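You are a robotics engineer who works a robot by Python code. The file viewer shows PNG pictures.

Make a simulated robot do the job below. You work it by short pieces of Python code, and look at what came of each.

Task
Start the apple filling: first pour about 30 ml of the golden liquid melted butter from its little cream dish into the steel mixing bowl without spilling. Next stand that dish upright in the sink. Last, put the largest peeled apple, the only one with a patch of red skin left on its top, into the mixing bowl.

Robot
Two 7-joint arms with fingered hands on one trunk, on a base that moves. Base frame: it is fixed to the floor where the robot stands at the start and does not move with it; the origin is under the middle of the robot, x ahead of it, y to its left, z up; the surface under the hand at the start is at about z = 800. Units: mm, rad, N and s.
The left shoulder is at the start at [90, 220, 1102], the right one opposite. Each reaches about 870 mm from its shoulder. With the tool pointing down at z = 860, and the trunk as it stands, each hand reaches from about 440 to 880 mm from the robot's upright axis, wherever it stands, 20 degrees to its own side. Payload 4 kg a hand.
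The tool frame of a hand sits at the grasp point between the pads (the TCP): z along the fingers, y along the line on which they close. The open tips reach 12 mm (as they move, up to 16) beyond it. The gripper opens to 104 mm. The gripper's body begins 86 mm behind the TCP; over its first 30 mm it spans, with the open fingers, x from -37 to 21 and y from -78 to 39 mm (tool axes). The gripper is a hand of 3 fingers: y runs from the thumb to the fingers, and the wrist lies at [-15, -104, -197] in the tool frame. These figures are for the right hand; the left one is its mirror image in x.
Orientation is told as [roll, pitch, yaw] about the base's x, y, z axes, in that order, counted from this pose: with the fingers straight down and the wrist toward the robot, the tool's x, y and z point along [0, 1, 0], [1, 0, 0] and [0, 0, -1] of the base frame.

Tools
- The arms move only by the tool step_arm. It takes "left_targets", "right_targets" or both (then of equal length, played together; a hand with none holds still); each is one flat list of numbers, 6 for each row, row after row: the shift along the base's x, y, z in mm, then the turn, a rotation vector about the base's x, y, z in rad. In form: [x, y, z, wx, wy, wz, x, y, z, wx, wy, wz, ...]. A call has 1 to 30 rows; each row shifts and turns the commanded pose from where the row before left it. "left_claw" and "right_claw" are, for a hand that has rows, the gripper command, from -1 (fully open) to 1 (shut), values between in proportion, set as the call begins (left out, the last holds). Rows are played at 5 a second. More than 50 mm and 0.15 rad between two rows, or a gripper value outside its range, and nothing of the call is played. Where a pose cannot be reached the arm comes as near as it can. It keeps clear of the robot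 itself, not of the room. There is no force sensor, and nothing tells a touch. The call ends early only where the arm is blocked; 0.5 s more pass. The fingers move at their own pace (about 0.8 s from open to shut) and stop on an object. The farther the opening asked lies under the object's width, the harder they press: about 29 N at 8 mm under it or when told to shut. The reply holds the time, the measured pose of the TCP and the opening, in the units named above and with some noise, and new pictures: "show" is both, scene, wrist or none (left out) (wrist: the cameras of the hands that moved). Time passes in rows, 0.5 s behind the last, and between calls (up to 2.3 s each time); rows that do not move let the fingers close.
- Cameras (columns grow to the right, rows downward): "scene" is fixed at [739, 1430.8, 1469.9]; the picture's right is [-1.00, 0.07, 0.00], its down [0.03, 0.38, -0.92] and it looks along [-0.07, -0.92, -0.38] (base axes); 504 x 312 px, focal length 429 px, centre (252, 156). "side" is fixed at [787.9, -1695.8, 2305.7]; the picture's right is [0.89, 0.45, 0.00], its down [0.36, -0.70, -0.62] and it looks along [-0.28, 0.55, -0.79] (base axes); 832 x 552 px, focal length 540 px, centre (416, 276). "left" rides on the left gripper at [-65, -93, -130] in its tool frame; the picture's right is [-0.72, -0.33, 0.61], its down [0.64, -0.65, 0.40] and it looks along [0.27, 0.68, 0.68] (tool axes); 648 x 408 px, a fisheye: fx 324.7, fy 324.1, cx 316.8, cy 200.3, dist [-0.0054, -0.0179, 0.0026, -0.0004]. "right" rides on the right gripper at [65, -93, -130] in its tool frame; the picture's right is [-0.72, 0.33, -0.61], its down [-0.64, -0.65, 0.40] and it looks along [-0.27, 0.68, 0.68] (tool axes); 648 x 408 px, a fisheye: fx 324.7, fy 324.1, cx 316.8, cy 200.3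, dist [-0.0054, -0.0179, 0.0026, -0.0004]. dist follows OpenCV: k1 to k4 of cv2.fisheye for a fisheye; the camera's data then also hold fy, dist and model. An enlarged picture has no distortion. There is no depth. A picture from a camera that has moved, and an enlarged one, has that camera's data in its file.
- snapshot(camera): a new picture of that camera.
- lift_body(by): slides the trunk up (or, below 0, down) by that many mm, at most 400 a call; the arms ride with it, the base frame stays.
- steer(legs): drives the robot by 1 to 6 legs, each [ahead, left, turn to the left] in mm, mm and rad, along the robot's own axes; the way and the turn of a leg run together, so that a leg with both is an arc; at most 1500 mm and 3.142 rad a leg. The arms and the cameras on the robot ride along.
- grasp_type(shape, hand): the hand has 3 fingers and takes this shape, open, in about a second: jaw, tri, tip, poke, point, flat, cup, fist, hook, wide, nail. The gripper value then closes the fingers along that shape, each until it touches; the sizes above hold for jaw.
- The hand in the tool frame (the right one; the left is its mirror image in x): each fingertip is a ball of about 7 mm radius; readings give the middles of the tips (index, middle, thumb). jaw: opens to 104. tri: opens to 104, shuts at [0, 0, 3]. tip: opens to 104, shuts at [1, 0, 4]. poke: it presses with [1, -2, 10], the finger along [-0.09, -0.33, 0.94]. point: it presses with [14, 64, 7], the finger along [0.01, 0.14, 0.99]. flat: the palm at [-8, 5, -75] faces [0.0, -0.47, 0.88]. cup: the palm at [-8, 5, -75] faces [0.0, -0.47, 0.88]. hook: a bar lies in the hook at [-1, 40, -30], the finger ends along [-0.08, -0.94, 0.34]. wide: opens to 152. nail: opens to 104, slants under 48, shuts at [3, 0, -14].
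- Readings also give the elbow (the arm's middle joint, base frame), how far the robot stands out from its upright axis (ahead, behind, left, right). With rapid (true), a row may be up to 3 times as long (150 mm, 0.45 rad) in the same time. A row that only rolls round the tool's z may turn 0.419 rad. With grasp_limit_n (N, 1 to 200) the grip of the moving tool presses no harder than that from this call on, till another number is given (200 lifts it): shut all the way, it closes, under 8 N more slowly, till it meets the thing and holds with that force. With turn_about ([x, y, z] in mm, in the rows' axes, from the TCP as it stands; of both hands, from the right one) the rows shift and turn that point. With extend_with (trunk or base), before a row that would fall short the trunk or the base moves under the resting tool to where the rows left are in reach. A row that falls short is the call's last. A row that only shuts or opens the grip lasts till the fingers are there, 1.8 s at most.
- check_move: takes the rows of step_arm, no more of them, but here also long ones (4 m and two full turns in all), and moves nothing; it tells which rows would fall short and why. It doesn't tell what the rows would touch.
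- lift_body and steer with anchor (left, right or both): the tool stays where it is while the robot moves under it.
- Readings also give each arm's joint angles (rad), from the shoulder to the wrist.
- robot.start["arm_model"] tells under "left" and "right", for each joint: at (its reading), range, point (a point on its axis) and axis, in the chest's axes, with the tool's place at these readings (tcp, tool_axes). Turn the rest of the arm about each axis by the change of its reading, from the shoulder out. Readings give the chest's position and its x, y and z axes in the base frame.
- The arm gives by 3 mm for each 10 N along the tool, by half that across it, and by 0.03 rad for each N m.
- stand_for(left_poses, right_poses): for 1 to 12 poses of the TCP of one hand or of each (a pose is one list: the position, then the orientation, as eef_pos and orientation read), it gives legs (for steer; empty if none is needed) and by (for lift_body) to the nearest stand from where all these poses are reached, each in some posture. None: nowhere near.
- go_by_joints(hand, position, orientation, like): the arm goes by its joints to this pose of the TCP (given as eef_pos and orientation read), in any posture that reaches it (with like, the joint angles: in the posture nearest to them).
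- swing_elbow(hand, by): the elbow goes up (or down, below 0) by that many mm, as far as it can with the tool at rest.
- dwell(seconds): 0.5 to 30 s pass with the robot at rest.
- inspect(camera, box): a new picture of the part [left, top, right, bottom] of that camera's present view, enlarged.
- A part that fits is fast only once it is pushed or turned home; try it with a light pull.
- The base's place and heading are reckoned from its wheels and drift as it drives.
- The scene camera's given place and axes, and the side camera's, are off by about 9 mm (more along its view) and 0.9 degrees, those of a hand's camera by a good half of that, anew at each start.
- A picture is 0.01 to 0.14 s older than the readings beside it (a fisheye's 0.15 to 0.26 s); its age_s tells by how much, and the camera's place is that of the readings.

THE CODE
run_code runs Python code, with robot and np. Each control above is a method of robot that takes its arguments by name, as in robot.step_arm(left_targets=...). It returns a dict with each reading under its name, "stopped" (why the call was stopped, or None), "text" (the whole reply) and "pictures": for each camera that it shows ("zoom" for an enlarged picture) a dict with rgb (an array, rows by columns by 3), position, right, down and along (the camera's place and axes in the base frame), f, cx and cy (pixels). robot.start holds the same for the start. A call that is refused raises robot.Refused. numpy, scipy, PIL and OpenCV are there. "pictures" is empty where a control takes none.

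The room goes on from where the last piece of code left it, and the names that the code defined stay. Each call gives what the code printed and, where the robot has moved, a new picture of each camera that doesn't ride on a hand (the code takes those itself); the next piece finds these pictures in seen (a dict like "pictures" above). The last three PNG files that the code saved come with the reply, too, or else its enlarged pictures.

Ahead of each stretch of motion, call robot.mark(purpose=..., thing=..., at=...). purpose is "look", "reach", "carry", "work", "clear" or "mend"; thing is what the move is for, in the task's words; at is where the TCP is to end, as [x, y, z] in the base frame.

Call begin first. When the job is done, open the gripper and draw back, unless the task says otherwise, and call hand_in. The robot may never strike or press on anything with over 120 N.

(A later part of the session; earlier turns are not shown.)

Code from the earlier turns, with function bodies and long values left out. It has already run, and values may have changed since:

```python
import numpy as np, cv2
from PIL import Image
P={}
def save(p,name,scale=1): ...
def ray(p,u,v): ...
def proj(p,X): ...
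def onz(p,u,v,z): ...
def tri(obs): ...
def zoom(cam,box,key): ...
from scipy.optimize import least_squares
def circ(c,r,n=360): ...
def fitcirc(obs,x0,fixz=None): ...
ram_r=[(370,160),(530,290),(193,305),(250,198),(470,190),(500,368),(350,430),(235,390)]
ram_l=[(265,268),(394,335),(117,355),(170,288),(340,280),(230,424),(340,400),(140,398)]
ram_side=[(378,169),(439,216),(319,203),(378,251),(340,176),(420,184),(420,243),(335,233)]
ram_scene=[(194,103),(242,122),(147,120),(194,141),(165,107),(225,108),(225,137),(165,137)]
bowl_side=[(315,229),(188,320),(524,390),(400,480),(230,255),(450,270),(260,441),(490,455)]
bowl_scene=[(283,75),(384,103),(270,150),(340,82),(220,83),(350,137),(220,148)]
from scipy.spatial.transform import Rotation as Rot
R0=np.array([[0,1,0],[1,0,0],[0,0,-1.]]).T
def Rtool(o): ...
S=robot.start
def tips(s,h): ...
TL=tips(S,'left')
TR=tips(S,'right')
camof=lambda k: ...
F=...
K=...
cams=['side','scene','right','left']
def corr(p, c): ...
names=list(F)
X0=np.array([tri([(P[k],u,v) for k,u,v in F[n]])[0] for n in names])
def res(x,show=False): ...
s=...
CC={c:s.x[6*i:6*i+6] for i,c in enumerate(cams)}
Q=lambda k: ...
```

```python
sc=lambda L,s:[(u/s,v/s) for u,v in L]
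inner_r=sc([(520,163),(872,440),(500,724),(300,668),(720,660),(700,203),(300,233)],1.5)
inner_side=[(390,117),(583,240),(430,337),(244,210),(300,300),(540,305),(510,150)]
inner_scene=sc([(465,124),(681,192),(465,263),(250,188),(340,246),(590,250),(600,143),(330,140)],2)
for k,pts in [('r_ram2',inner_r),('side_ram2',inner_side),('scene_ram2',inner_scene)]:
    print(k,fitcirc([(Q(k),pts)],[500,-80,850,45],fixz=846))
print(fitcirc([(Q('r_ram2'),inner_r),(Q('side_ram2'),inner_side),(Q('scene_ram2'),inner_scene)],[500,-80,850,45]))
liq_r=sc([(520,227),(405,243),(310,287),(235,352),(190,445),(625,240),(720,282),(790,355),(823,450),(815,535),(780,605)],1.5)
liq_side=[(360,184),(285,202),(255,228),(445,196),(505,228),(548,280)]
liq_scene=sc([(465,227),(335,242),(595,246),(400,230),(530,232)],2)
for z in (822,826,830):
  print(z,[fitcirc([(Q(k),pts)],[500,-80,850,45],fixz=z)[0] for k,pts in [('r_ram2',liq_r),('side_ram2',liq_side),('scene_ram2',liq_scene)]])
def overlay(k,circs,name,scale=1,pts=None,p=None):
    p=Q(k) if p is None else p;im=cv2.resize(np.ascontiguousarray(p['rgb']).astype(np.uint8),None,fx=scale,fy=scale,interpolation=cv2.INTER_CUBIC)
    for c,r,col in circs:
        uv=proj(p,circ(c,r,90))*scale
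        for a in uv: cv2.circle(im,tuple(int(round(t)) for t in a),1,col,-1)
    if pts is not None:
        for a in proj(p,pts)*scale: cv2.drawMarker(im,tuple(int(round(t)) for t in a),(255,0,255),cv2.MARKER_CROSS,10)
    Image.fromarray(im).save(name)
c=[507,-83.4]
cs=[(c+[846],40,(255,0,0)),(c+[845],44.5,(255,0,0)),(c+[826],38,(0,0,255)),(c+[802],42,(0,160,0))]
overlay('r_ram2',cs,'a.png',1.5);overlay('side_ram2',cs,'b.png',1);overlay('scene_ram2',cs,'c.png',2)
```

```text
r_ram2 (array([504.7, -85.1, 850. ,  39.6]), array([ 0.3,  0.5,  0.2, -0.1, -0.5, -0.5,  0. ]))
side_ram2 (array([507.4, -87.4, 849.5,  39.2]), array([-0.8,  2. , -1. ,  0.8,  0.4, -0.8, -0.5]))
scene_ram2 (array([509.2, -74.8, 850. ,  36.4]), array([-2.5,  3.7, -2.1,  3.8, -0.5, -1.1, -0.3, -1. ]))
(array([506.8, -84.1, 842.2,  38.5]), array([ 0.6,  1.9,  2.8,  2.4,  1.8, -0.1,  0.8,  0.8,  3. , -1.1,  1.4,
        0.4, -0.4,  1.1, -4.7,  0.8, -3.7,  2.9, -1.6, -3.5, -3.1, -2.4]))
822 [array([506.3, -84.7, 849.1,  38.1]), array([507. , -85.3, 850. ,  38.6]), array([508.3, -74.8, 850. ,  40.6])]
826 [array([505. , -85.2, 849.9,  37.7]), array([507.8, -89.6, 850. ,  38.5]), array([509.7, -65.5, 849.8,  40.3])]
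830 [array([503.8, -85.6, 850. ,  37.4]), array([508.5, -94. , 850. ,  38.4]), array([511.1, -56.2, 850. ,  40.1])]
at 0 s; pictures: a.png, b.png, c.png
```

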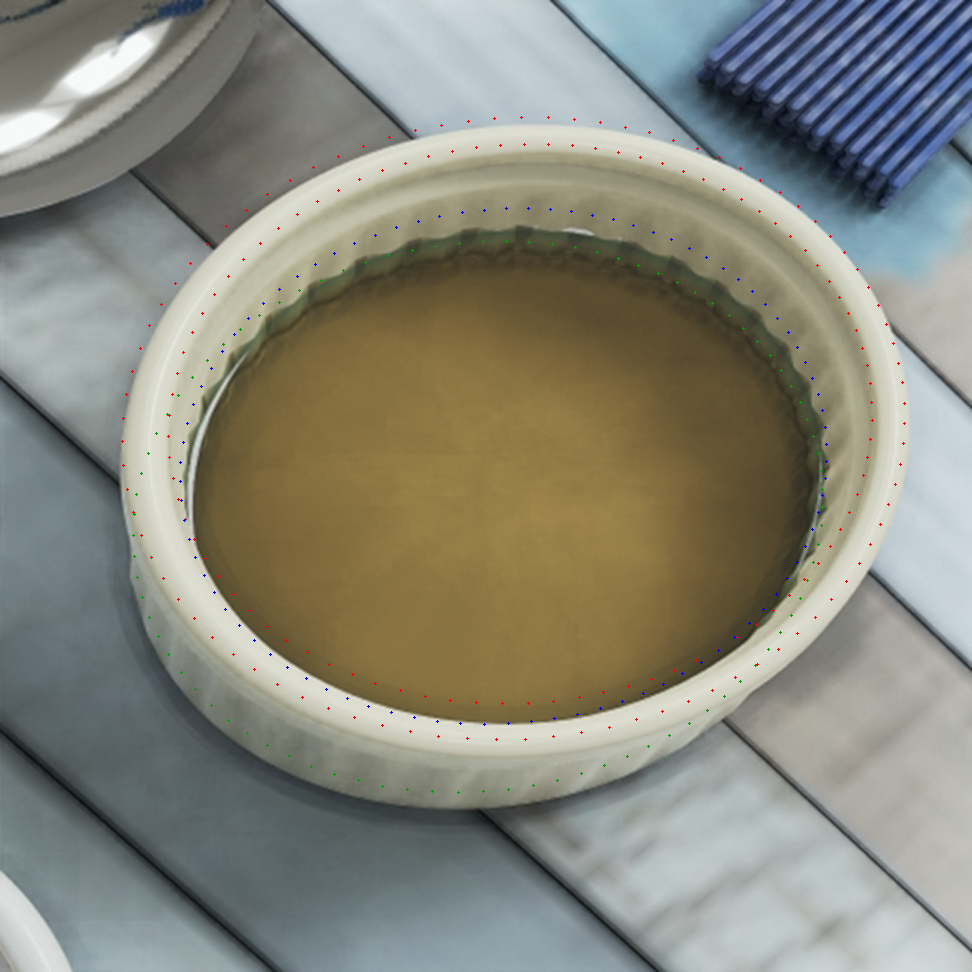

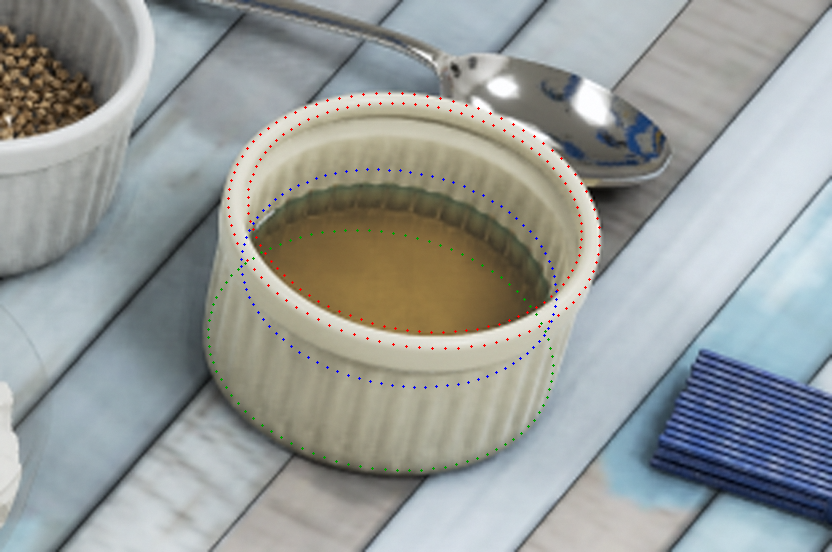

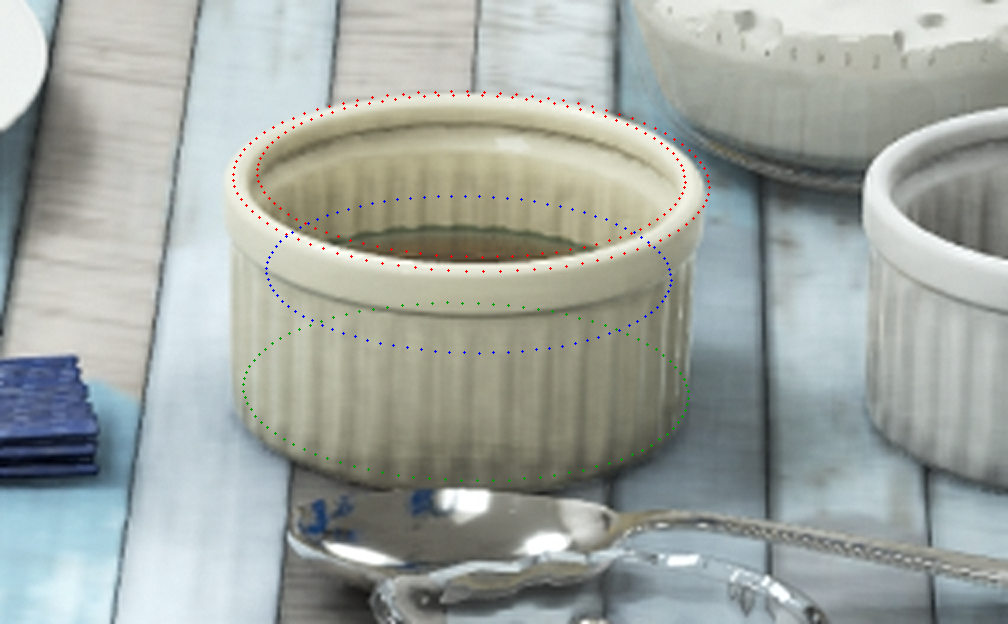

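```python
P['side_0']=S['pictures']['side'];P['scene_0']=S['pictures']['scene']
q=Q('side_0')
print('table corners',onz(Q('side_table'),68,251,800),onz(Q('side_table'),579,516,800),onz(q,647,22,800),onz(q,795,70,800))
print('leg foot',onz(q,475,320,0),onz(q,590,390,0))
print('bin',onz(q,528,445,0),onz(q,543,410,280),onz(q,543,410,350))
print('wheels',onz(q,371,262,50),onz(q,455,295,50))
for z in (880,900,920):
  print(z,'counter edge',onz(q,0,198,z).round(),onz(q,437,552,z).round(),'sink corners',onz(Q('side_sink'),312,64,z).round(),onz(Q('side_sink'),608,320,z).round())
zoom('scene',[235,40,305,85],'scene_scale')
zoom('scene',[135,230,235,312],'scene_app')
zoom('side',[330,190,500,330],'side_base')
save(P['scene_scale'],'a.png',2);save(P['scene_app'],'b.png',2);save(P['side_base'],'c.png',1)
```

```text
table corners [ 287.63115041 -295.52133204  800.        ] [1051.74365974 -418.94666143  800.        ] [ 576.86722001 1403.94608984  800.        ] [1322.82047177 1286.83936364  800.        ]
leg foot [ 382.31498579 -259.67831187    0.        ] [1003.36472751 -361.56407008    0.        ]
bin [ 841.12248591 -735.3351735     0.        ] [ 837.30163306 -692.37588783  280.        ] [ 835.44169254 -726.95420646  350.        ]
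wheels [-243.73133624 -214.85041611   50.        ] [ 240.90488104 -200.99228366   50.        ]
880 counter edge [-1215. -1133.   880.] [  719. -1442.   880.] sink corners [ -331. -1369.   880.] [  196. -1456.   880.]
900 counter edge [-1187. -1141.   900.] [  720. -1446.   900.] sink corners [ -315. -1374.   900.] [  204. -1459.   900.]
920 counter edge [-1159. -1149.   920.] [  721. -1449.   920.] sink corners [ -299. -1378.   920.] [  212. -1462.   920.]
scene_scale 6.93 times; it has an f, cx and cy of its own (312, 504, 3)
scene_app 3.80 times; it has an f, cx and cy of its own (312, 504, 3)
side_base 3.94 times; it has an f, cx and cy of its own (552, 832, 3)
at 0 s; pictures: a.png, b.png, c.png
```

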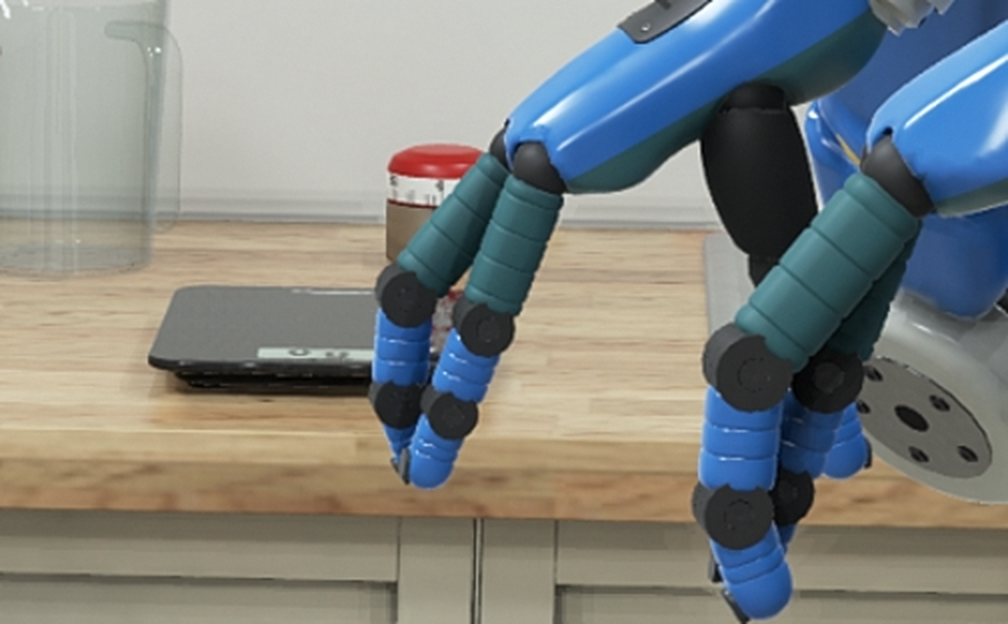

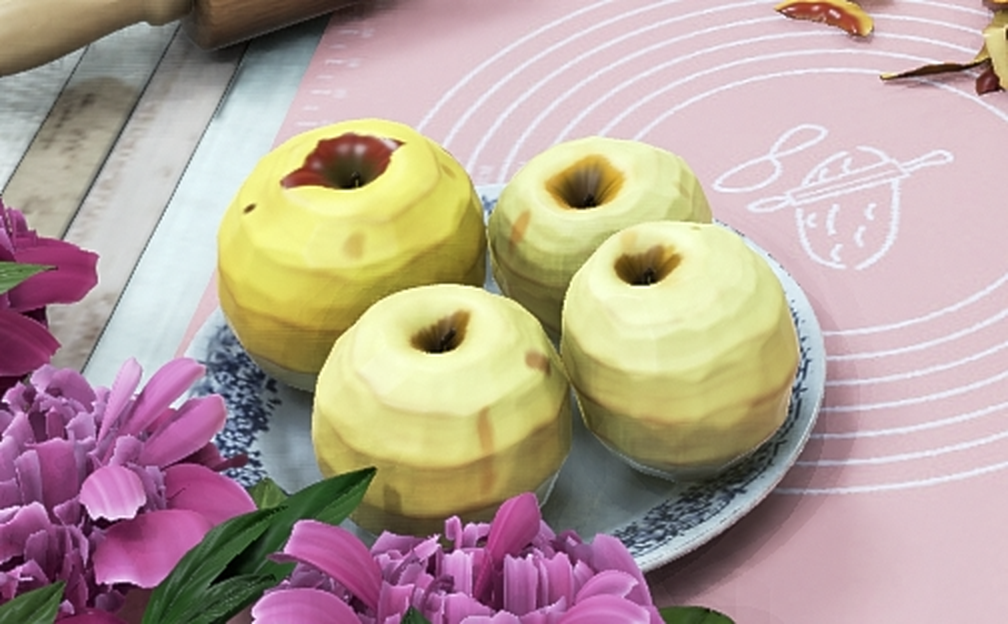

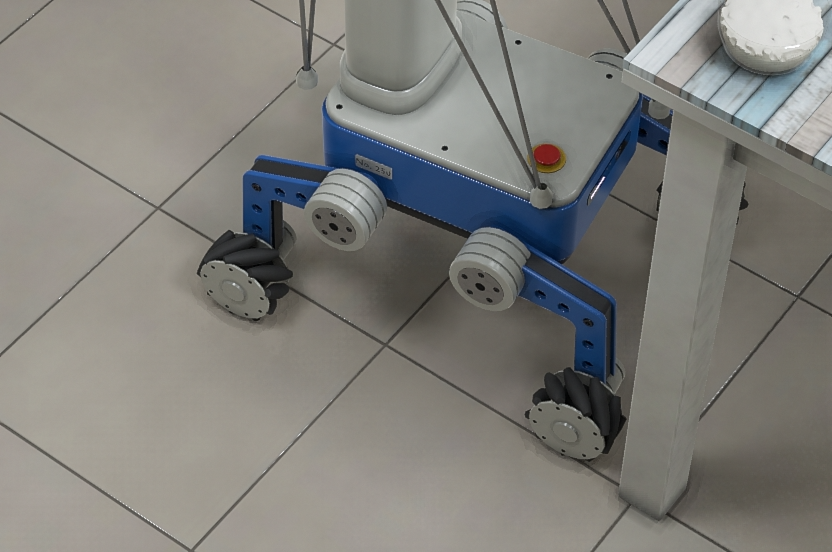

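```python
def topdown(p,z,xr,yr,s,name,grid=50):
    xs=np.arange(xr[1],xr[0],-1/s);ys=np.arange(yr[1],yr[0],-1/s)
    XX,YY=np.meshgrid(xs,ys,indexing='ij')
    uv=proj(p,np.stack([XX.ravel(),YY.ravel(),np.full(XX.size,z)],1)).reshape(XX.shape+(2,)).astype(np.float32)
    im=cv2.remap(np.ascontiguousarray(p['rgb']).astype(np.uint8),uv[...,0]-.5,uv[...,1]-.5,cv2.INTER_CUBIC)
    for x in range(int(np.ceil(xr[0]/grid))*grid,int(xr[1]),grid):
        r=int((xr[1]-x)*s);cv2.line(im,(0,r),(im.shape[1],r),(255,0,0),1);cv2.putText(im,str(x),(2,r-2),0,.4,(255,0,0),1)
    for y in range(int(np.ceil(yr[0]/grid))*grid,int(yr[1]),grid):
        c=int((yr[1]-y)*s);cv2.line(im,(c,0),(c,im.shape[0]),(255,0,0),1);cv2.putText(im,str(y),(c+2,12),0,.4,(255,0,0),1)
    Image.fromarray(im).save(name)
topdown(Q('r0'),800,(300,760),(-320,120),2,'a.png')
topdown(Q('r0'),844,(300,760),(-320,120),2,'b.png')
q=Q('side_base')
print('leg',[onz(q,u,v,0).round() for u,v in [(619,497),(660,519),(688,487)]])
print('wheel hubs',onz(q,565,431,62).round(),onz(q,234,291,62).round())
AM=S['arm_model']
def fk(h,qj,chain=False):
    m=AM[h];T=np.eye(4);pts=[]
    for i in range(7):
        a=np.array(m['axis'][i]);a=a/np.linalg.norm(a);p=np.array(m['point'][i])
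        pts.append((T@np.r_[p,1])[:3])
        R=Rot.from_rotvec(a*(qj[i]-m['at'][i])).as_matrix();E=np.eye(4);E[:3,:3]=R;E[:3,3]=p-R@p;T=T@E
    pos=(T@np.r_[m['tcp'],1])[:3];R=T[:3,:3]@np.array(m['tool_axes']).T
    return (pos,R,np.array(pts)) if chain else (pos,R)
def ik(h,pos,R,q0,base=(0,0,0),cz=1083.6,w=0.5):
    Rb=Rot.from_euler('z',base[2]).as_matrix();p=Rb.T@(np.array(pos)-[base[0],base[1],cz])-[1.9,-1.1,0];Rr=Rb.T@R
    rg=np.array(AM[h]['range']);q0=np.clip(q0,rg[:,0]+1e-3,rg[:,1]-1e-3)
    def f(qj):
        a,B=fk(h,qj);return np.r_[a-p,300*Rot.from_matrix(B@Rr.T).as_rotvec(),w*(qj-q0)]
    s=least_squares(f,q0,bounds=(rg[:,0],rg[:,1]));return s.x,np.linalg.norm(s.fun[:6]),np.minimum(s.x-rg[:,0],rg[:,1]-s.x).min()
qR=np.array(S['right_joint angles']);qL=np.array(S['left_joint angles'])
for yaw in (-.8,-.4,0,.4,.8,1.2):
    q_,e,mg=ik('right',[507,-84,822],Rtool([0,0,yaw]),qR);print(yaw,q_.round(2),round(e,1),round(mg,2),(fk('right',q_,True)[2][3]+[2,-1,1083.6]).round())
```

```text
leg [array([ 335., -258.,    0.]), array([ 395., -264.,    0.]), array([ 407., -203.,    0.])]
wheel hubs [ 245. -238.   62.] [-242. -238.   62.]
-0.8 [ 1.19  0.67 -1.23  1.99  0.82 -2.01  2.2 ] 0.0 0.0 [ 379. -338. 1022.]
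-0.4 [ 0.94  0.69 -1.01  2.11  0.55 -1.91  1.68] 0.0 0.1 [ 343. -368.  964.]
0 [ 0.86  0.81 -0.94  2.18  0.58 -1.63  1.3 ] 0.0 0.33 [ 318. -404.  963.]
0.4 [ 0.78  0.89 -0.85  2.17  0.73 -1.35  0.87] 0.0 0.34 [ 295. -430.  962.]
0.8 [ 0.74  0.92 -0.76  2.09  1.   -1.18  0.34] 0.0 0.42 [ 283. -441.  960.]
1.2 [ 0.7   0.84 -0.65  1.95  1.29 -1.22 -0.24] 0.0 0.56 [ 284. -427.  942.]
at 0 s; pictures: a.png, b.png
```

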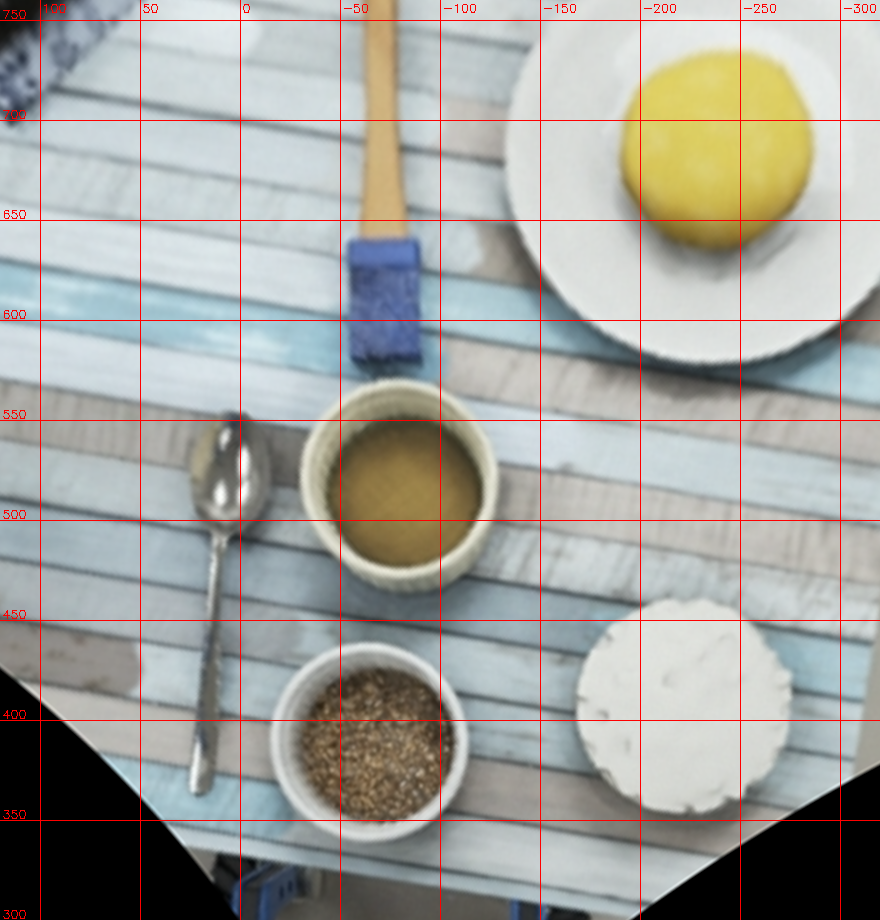

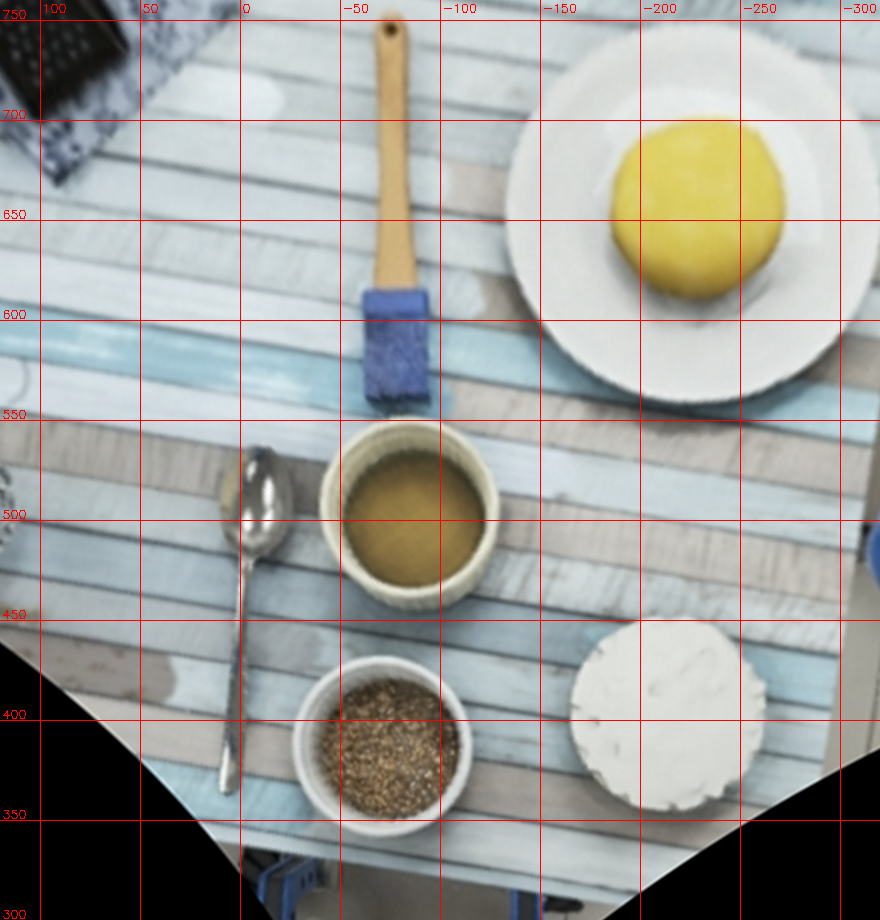

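```python
zoom('scene',[330,110,504,312],'scene_body')
zoom('side',[360,60,500,260],'side_body')
save(P['scene_body'],'a.png',2.5);save(P['side_body'],'b.png',1.4)
zoom('right',[280,80,390,190],'r_bowl');save(P['r_bowl'],'c.png',1)
```

```text
scene_body 1.54 times; it has an f, cx and cy of its own (312, 504, 3)
side_body 2.76 times; it has an f, cx and cy of its own (552, 832, 3)
r_bowl 5.46 times; it has an f, cx and cy of its own (648, 648, 3)
at 0 s; pictures: a.png, b.png, c.png
```

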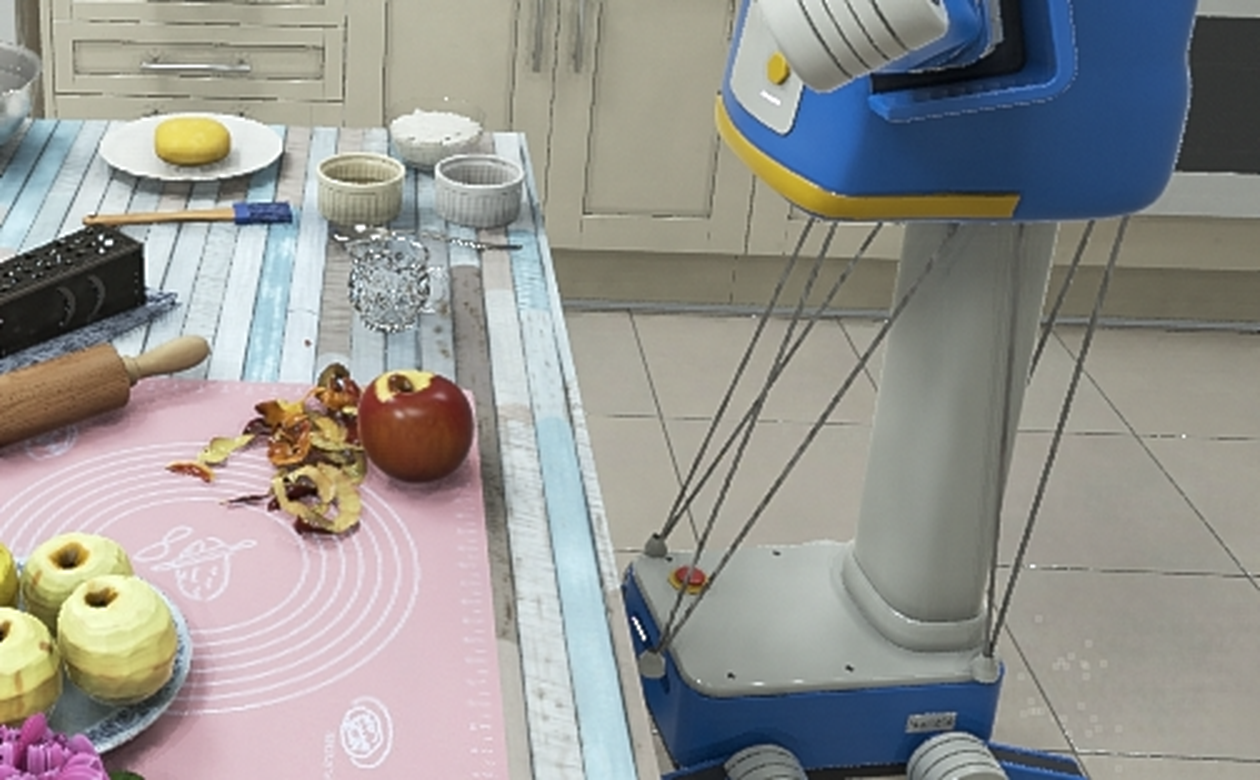

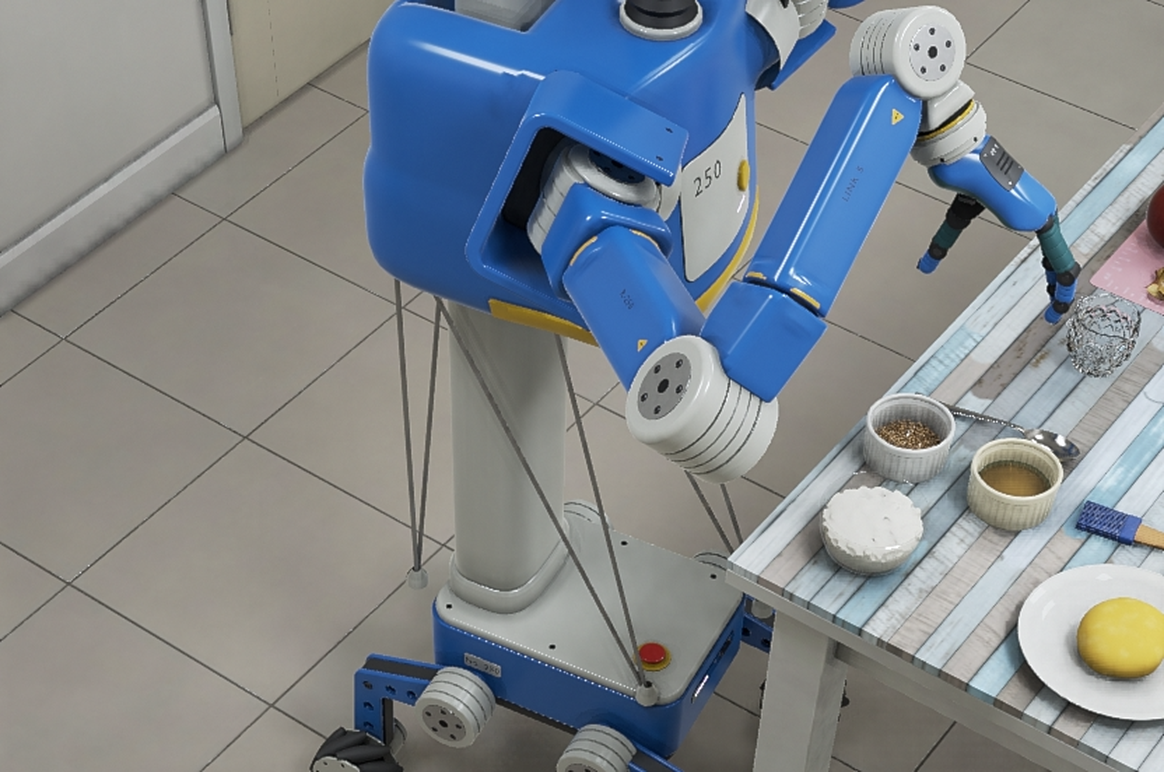

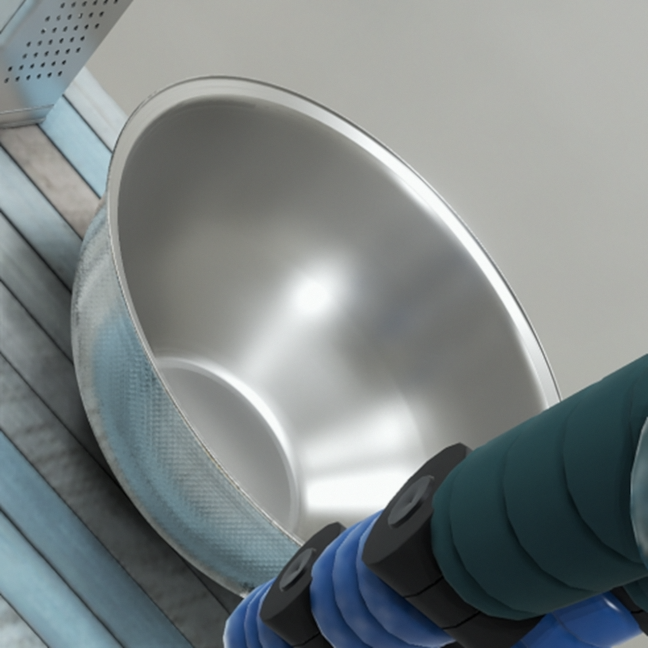

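```python
bowl_r=[(210,75),(135,110),(106,200),(125,300),(200,440),(290,535),(330,110),(450,215),(530,330),(561,400)]
print(fitcirc([(Q('side_bowl'),bowl_side),(Q('scene_bowl'),bowl_scene),(Q('r_bowl'),bowl_r)],[1000,-450,900,130]))
print('bottom',fitcirc([(Q('side_bowl'),[(245,405),(290,381),(350,398),(380,440),(370,468)]),(Q('r_bowl'),[(165,358),(225,372),(280,430),(298,500)])],[950,-270,803,50],fixz=802))
print('button',tri([(Q('scene_body'),778/2.5,68/2.5),(Q('side_body'),743/1.4,175/1.4)]))
print('front rod foot R',tri([(Q('scene_body'),655/2.5,545/2.5),(Q('side_body'),646/1.4,695/1.4)]))
def ony(p,u,v,y):
    d=ray(p,u,v);o=np.array(p['position']);return o+d*(y-o[1])/d[1]
print('chest bottom front',ony(Q('scene_body'),745/2.5,170/2.5,0),ony(Q('scene_body'),830/2.5,220/2.5,150),'rod top',ony(Q('scene_body'),808/2.5,222/2.5,-120))
DR,DH=44.7,46
def pourpose(lip,psi,th,gz=22):
    R=Rot.from_euler('z',psi).as_matrix()@Rot.from_euler('x',th).as_matrix()@R0
    return np.array(lip)-R@np.array([-2.5-DR,0,-(DH-gz)]),R
for base in [(100,70,0),(130,70,0),(160,70,0),(60,30,.2),(100,40,.15),(130,50,.1),(150,60,.1)]:
  for psi in (-.5,-.25,0,.25):
    out=[]
    for th,lip in ((0,[900,-255,930]),(.5,[920,-262,905]),(.95,[925,-262,890])):
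        p,R=pourpose(lip,psi,th);q_,e,mg=ik('right',p,R,[1.3,.6,-.5,.8,.8,-1.2,1.2],base);out.append((round(e),round(q_[3],2),round(mg,2)))
    print(base,psi,out)
```

```text
(array([ 950.3, -270.8,  896.8,  120.4]), array([ 2.2, -0.1, -1.6, -2.1, -2. ,  2.7,  2.6, -1.3,  4.8,  0. ,  2.4,
       -4.6,  0.2,  6.3, -1.7, -0.7, -1.4, -1.5, -2.1, -1.9, -1.5,  0.1,
       -2.1,  0.4,  2.8]))
bottom (array([ 949.9, -271.4,  801.1,   50.8]), array([ 0.8, -0.1,  0.5,  0.7, -0.8, -2.5,  1.3,  1.6, -1.6]))
button (array([137.2,  42.8, 985.3]), array([2., 2.]))
front rod foot R (array([ 142.1, -123.7,  341.6]), array([2.5, 2.5]))
chest bottom front [141.19824328   0.         864.72184927] [118.61546416 150.         877.05479795] rod top [  14.66333459 -120.          750.72624757]
(100, 70, 0) -0.5 [(0, np.float64(0.51), np.float64(0.47)), (0, np.float64(0.68), np.float64(0.65)), (0, np.float64(0.77), np.float64(0.73))]
(100, 70, 0) -0.25 [(0, np.float64(0.73), np.float64(0.69)), (0, np.float64(0.55), np.float64(0.52)), (0, np.float64(0.22), np.float64(0.19))]
(100, 70, 0) 0 [(0, np.float64(0.82), np.float64(0.78)), (4, np.float64(0.18), np.float64(0.15)), (28, np.float64(0.18), np.float64(0.15))]
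(100, 70, 0) 0.25 [(0, np.float64(0.83), np.float64(0.79)), (23, np.float64(0.19), np.float64(0.15)), (59, np.float64(0.19), np.float64(0.15))]
(130, 70, 0) -0.5 [(0, np.float64(0.87), np.float64(0.67)), (0, np.float64(0.97), np.float64(0.93)), (0, np.float64(1.02), np.float64(0.98))]
(130, 70, 0) -0.25 [(0, np.float64(1.0), np.float64(0.74)), (0, np.float64(0.89), np.float64(0.85)), (0, np.float64(0.77), np.float64(0.73))]
(130, 70, 0) 0 [(0, np.float64(1.07), np.float64(0.79)), (0, np.float64(0.72), np.float64(0.68)), (6, np.float64(0.18), np.float64(0.15))]
(130, 70, 0) 0.25 [(0, np.float64(1.07), np.float64(0.8)), (0, np.float64(0.28), np.float64(0.24)), (37, np.float64(0.19), np.float64(0.15))]
(160, 70, 0) -0.5 [(0, np.float64(1.11), np.float64(0.59)), (0, np.float64(1.17), np.float64(0.93)), (0, np.float64(1.21), np.float64(1.15))]
(160, 70, 0) -0.25 [(0, np.float64(1.21), np.float64(0.68)), (0, np.float64(1.11), np.float64(0.93)), (0, np.float64(1.01), np.float64(0.97))]
(160, 70, 0) 0 [(0, np.float64(1.26), np.float64(0.75)), (0, np.float64(0.98), np.float64(0.84)), (0, np.float64(0.68), np.float64(0.64))]
(160, 70, 0) 0.25 [(0, np.float64(1.26), np.float64(0.78)), (0, np.float64(0.78), np.float64(0.69)), (15, np.float64(0.18), np.float64(0.15))]
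(60, 30, 0.2) -0.5 [(0, np.float64(0.55), np.float64(0.52)), (0, np.float64(0.74), np.float64(0.7)), (0, np.float64(0.83), np.float64(0.8))]
(60, 30, 0.2) -0.25 [(0, np.float64(0.76), np.float64(0.73)), (0, np.float64(0.64), np.float64(0.6)), (0, np.float64(0.48), np.float64(0.45))]
(60, 30, 0.2) 0 [(0, np.float64(0.86), np.float64(0.82)), (0, np.float64(0.3), np.float64(0.26)), (22, np.float64(0.18), np.float64(0.15))]
(60, 30, 0.2) 0.25 [(0, np.float64(0.87), np.float64(0.83)), (17, np.float64(0.19), np.float64(0.15)), (53, np.float64(0.19), np.float64(0.14))]
(100, 40, 0.15) -0.5 [(0, np.float64(0.89), np.float64(0.65)), (0, np.float64(1.0), np.float64(0.96)), (0, np.float64(1.06), np.float64(1.02))]
(100, 40, 0.15) -0.25 [(0, np.float64(1.02), np.float64(0.73)), (0, np.float64(0.93), np.float64(0.89)), (0, np.float64(0.83), np.float64(0.8))]
(100, 40, 0.15) 0 [(0, np.float64(1.09), np.float64(0.79)), (0, np.float64(0.78), np.float64(0.74)), (0, np.float64(0.19), np.float64(0.16))]
(100, 40, 0.15) 0.25 [(0, np.float64(1.1), np.float64(0.81)), (0, np.float64(0.47), np.float64(0.43)), (31, np.float64(0.19), np.float64(0.15))]
(130, 50, 0.1) -0.5 [(0, np.float64(1.05), np.float64(0.6)), (0, np.float64(1.13), np.float64(0.94)), (0, np.float64(1.17), np.float64(1.14))]
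(130, 50, 0.1) -0.25 [(0, np.float64(1.16), np.float64(0.69)), (0, np.float64(1.07), np.float64(0.94)), (0, np.float64(0.98), np.float64(0.94))]
(130, 50, 0.1) 0 [(0, np.float64(1.21), np.float64(0.76)), (0, np.float64(0.94), np.float64(0.85)), (0, np.float64(0.63), np.float64(0.59))]
(130, 50, 0.1) 0.25 [(0, np.float64(1.22), np.float64(0.79)), (0, np.float64(0.72), np.float64(0.69)), (18, np.float64(0.19), np.float64(0.15))]
(150, 60, 0.1) -0.5 [(0, np.float64(1.18), np.float64(0.56)), (0, np.float64(1.24), np.float64(0.91)), (0, np.float64(1.27), np.float64(1.2))]
(150, 60, 0.1) -0.25 [(0, np.float64(1.28), np.float64(0.66)), (0, np.float64(1.18), np.float64(0.93)), (0, np.float64(1.09), np.float64(1.01))]
(150, 60, 0.1) 0 [(0, np.float64(1.32), np.float64(0.75)), (0, np.float64(1.06), np.float64(0.84)), (0, np.float64(0.8), np.float64(0.76))]
(150, 60, 0.1) 0.25 [(0, np.float64(1.32), np.float64(0.78)), (0, np.float64(0.88), np.float64(0.69)), (6, np.float64(0.18), np.float64(0.15))]
at 0 s; pictures: none, as the robot has not moved
```

```python
from scipy.spatial.transform import Slerp
from scipy.interpolate import CubicSpline, PchipInterpolator
ST=dict(S)
def upd(r):
    global ST
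    ST=r
    if r.get('stopped'):print('STOPPED',r['stopped'])
    return r
def pose(h,s=None):
    s=s or ST;return np.array(s[h+'_eef_pos'],float),Rtool(s[h+'_orientation'])
def ori(R): return Rot.from_matrix(R@R0.T).as_euler('xyz')
def rows_from(ps,Rs):
    out=[]
    for i in range(1,len(ps)):
        out+=list(ps[i]-ps[i-1])+list(Rot.from_matrix(Rs[i]@Rs[i-1].T).as_rotvec())
    return [float(round(x,5)) for x in out]
def path(wps,vmax=45,wmax=.13,nmin=3,ease=.25):
    # smooth path through waypoints [(p,R)...]; returns sampled poses
    ps=np.array([w[0] for w in wps],float);rv=np.array([Rot.from_matrix(w[1]@wps[0][1].T).as_rotvec() for w in wps])
    d=np.maximum(np.linalg.norm(np.diff(ps,axis=0),axis=1)/vmax,np.linalg.norm(np.diff(rv,axis=0),axis=1)/wmax)+1e-6
    t=np.r_[0,np.cumsum(d)];sp=PchipInterpolator(t,np.c_[ps,rv])
    tt=np.linspace(0,t[-1],400);Y=sp(tt)
    dd=np.maximum(np.linalg.norm(np.diff(Y[:,:3],axis=0),axis=1)/vmax,np.linalg.norm(np.diff(Y[:,3:],axis=0),axis=1)/wmax)+1e-9
    L=np.r_[0,np.cumsum(dd)];n=max(nmin,int(np.ceil(L[-1]/(1-ease))))
    u=np.linspace(0,1,1001);v=np.minimum(1,np.minimum(u,1-u)/ease+1e-6);sc_=np.cumsum(v);sc_=(sc_-sc_[0])/(sc_[-1]-sc_[0])
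    Y=sp(np.interp(np.interp(np.linspace(0,1,n+1),u,sc_)*L[-1],L,tt))
    return Y[:,:3],[Rot.from_rotvec(y[3:]).as_matrix()@wps[0][1] for y in Y]
def brief(r,h='right'):
    print('t',r['time_s'],h,r[h+'_eef_pos'],r[h+'_orientation'],'gap',r[h+'_finger_gap'],'q',r[h+'_joint angles'],'elbow',r[h+'_elbow'],'base',r['robot x, y, heading'],'chest',r['chest position'])
def move(h,wps,claw=None,check=False,show=None,**kw):
    extra={k:kw.pop(k) for k in list(kw) if k in('grasp_limit_n','extend_with')}
    ps,Rs=path([pose(h)]+wps,**kw);rows=rows_from(ps,Rs)
    if check:
        print(len(rows)//6,robot.check_move(**{h+'_targets':rows})['text']);return
    a={h+'_targets':rows,**extra}
    if claw is not None:a[h+'_claw']=claw
    if show:a['show']=show
    r=upd(robot.step_arm(**a));brief(r,h);return r
RAM=np.array([506.5,-84.0]);PSI=0.5;Rg=Rtool([0,0,PSI])
G=np.r_[RAM,825]+1.5*Rg[:,0]+0.5*Rg[:,1]
pre=G+[0,0,75]
move('right',[(G+[-8,-25,170],Rtool([0,0,.4])),(pre,Rg),(G,Rg)],check=True)
robot.mark(purpose='reach',thing='little cream dish of melted butter',at=[float(x) for x in G])
r=move('right',[(G+[-8,-25,170],Rtool([0,0,.4])),(pre,Rg)])
P['r_pre']=robot.snapshot(camera='right')['pictures']['right']
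cs=[(list(RAM)+[846],40,(255,0,0)),(list(RAM)+[844],44.7,(255,0,0)),(list(RAM)+[820],38.3,(0,0,255))]
overlay('r_pre',cs,'a.png',2,pts=tips(ST,'right'))
```

```text
11 every row is in reach
right fingertips at the last pose, as now bent (base frame): [[552.0, -49.0, 823.0], [562.0, -64.0, 822.0], [453.0, -111.0, 824.0]]
t 3.0 right [503.9, -82.2, 902.7] [-0.001, -0.002, 0.501] gap 103.9 q [0.967, 0.991, -0.796, 2.218, 0.998, -1.372, 0.812] elbow [313.1, -441.5, 1024.0] base [-0.3, 0.6, 0.003] chest [2.0, -0.8, 1083.1]
at 3 s; pictures: scene, side, a.png
```

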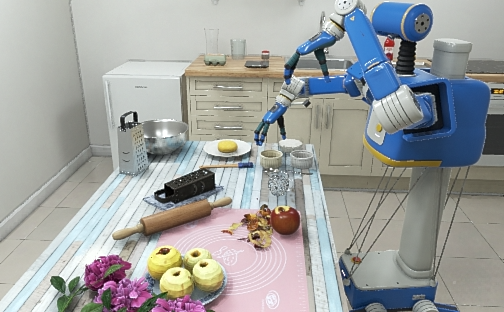

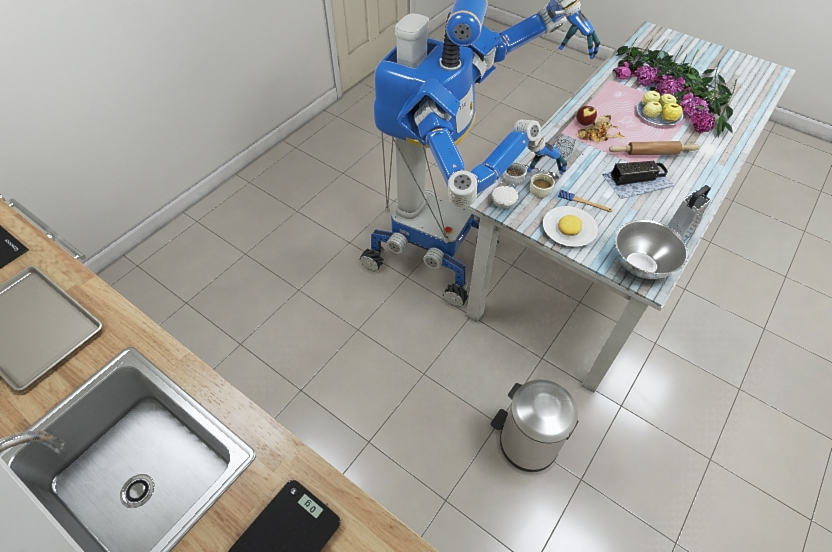

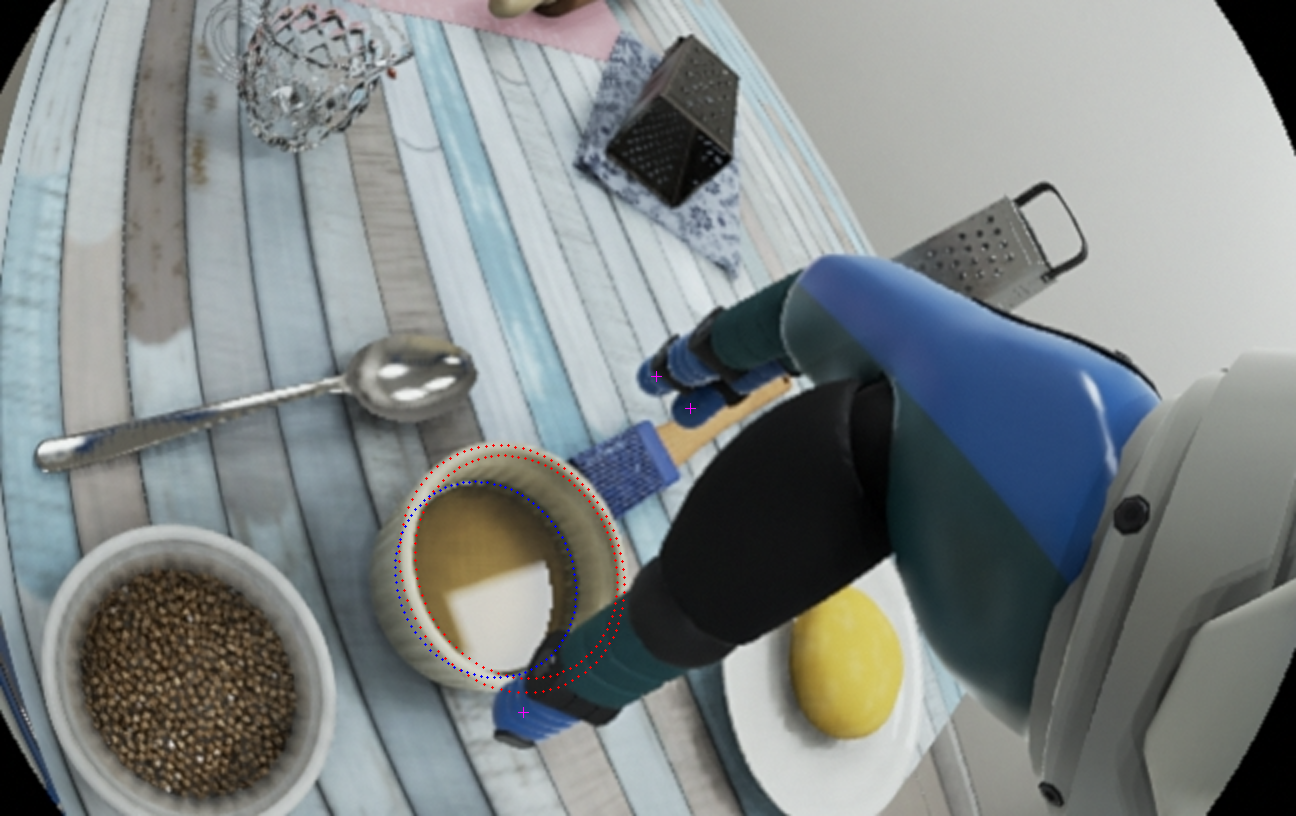

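```python
zoom('right',[180,212,322,354],'r_pre2')
overlay('r_pre2',cs,'a.png',1.5);save(P['r_pre2'],'b.png',1.5)
```

```text
r_pre2 3.86 times; it has an f, cx and cy of its own (648, 648, 3)
at 3 s; pictures: a.png, b.png
```

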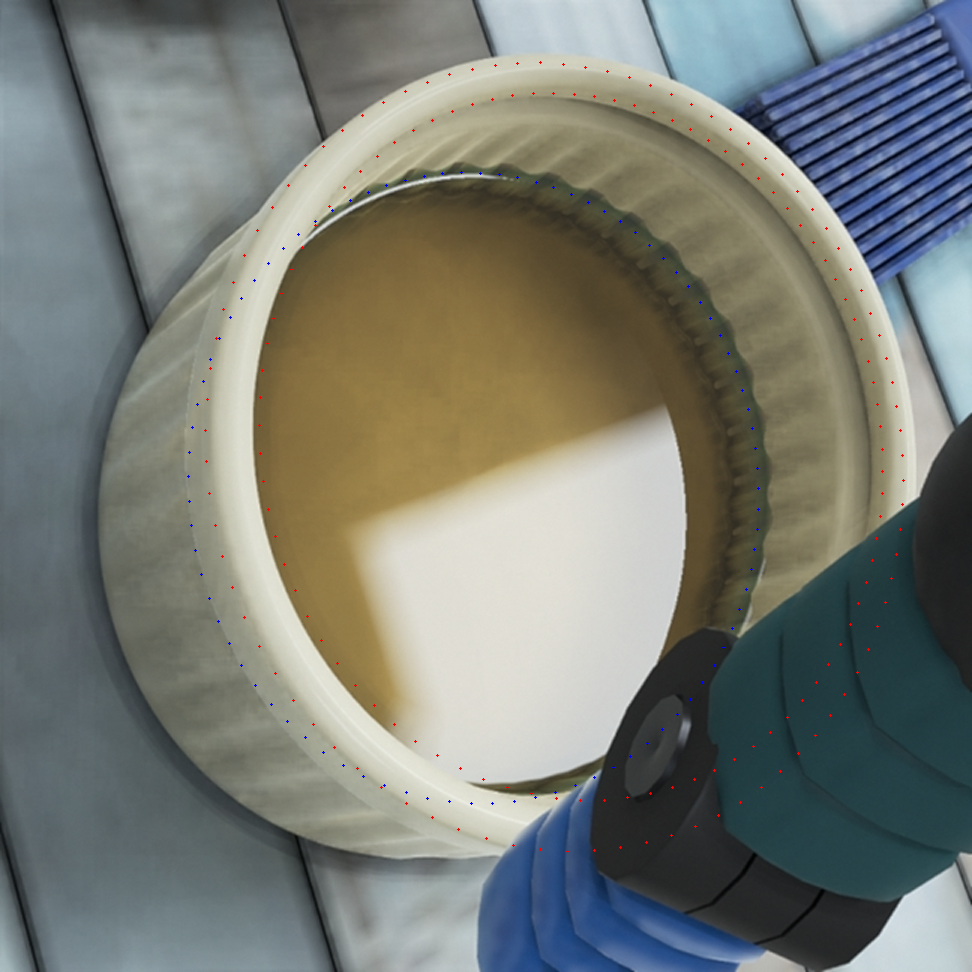

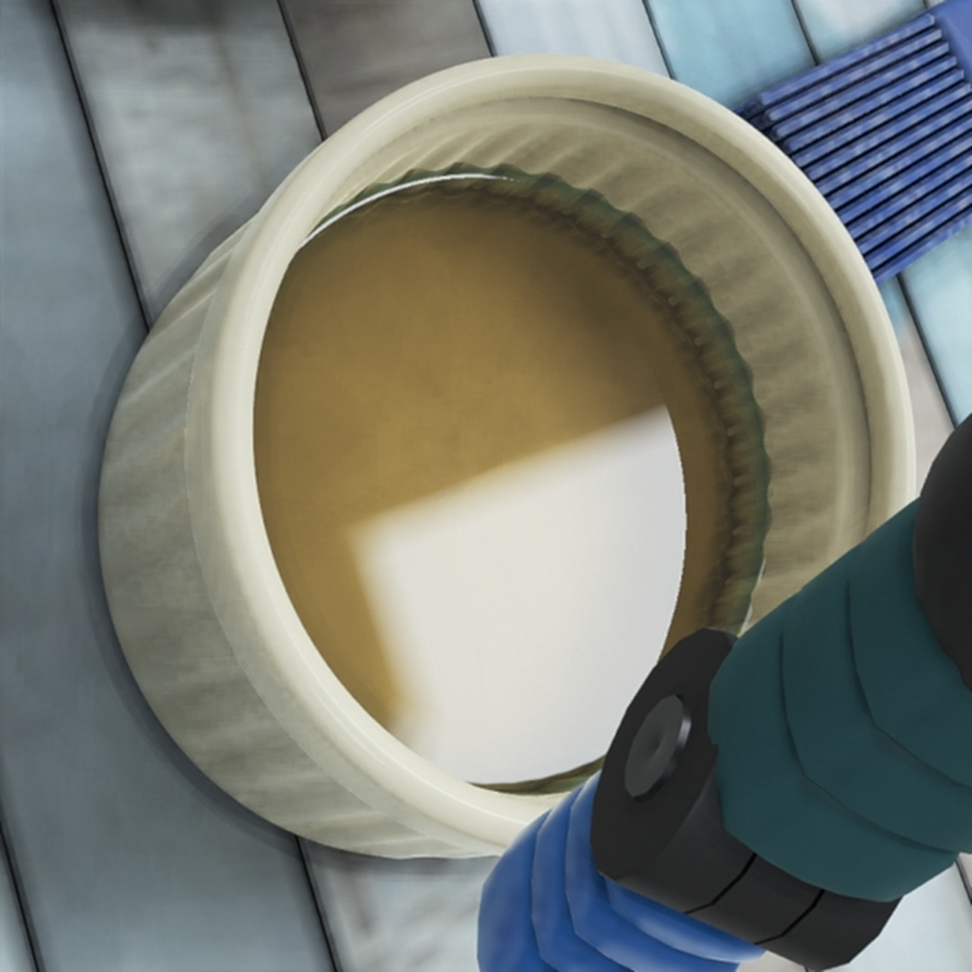

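```python
r=move('right',[(G+[0,0,45],Rg),(G,Rg)],vmax=25)
print(tips(ST,'right').round(1))
r=upd(robot.step_arm(right_targets=[0,0,0,0,0,0],right_claw=1,grasp_limit_n=22));brief(r)
print(r['right_fingertips'])
P['r_g']=robot.snapshot(camera='right')['pictures']['right']
overlay('r_g',cs,'a.png',2,pts=tips(ST,'right'))
zoom('scene',[245,125,305,175],'scene_g');save(P['scene_g'],'b.png',2)
zoom('side',[510,150,580,210],'side_g');save(P['side_g'],'c.png',1)
```

```text
t 4.4 right [506.0, -81.9, 824.3] [-0.001, 0.0, 0.501] gap 103.8 q [0.831, 0.953, -0.89, 2.176, 0.812, -1.257, 0.798] elbow [296.1, -440.2, 981.1] base [-0.3, 0.6, 0.003] chest [1.4, -0.6, 1083.2]
[[ 554.5  -49.1  820.9]
 [ 563.1  -63.4  820.3]
 [ 452.6 -111.2  823.2]]
t 5.2 right [506.6, -82.8, 824.4] [-0.001, -0.002, 0.501] gap 93.2 q [0.829, 0.953, -0.89, 2.178, 0.81, -1.255, 0.799] elbow [294.5, -441.7, 982.5] base [-0.3, 0.6, 0.003] chest [1.8, -0.2, 1083.4]
[[7.0, 58.9, 2.2], [-11.0, 50.3, 3.8], [0.8, -59.5, 1.3]]
scene_g 6.24 times; it has an f, cx and cy of its own (312, 504, 3)
side_g 9.20 times; it has an f, cx and cy of its own (552, 832, 3)
at 5 s; pictures: scene, side, a.png, b.png, c.png
```

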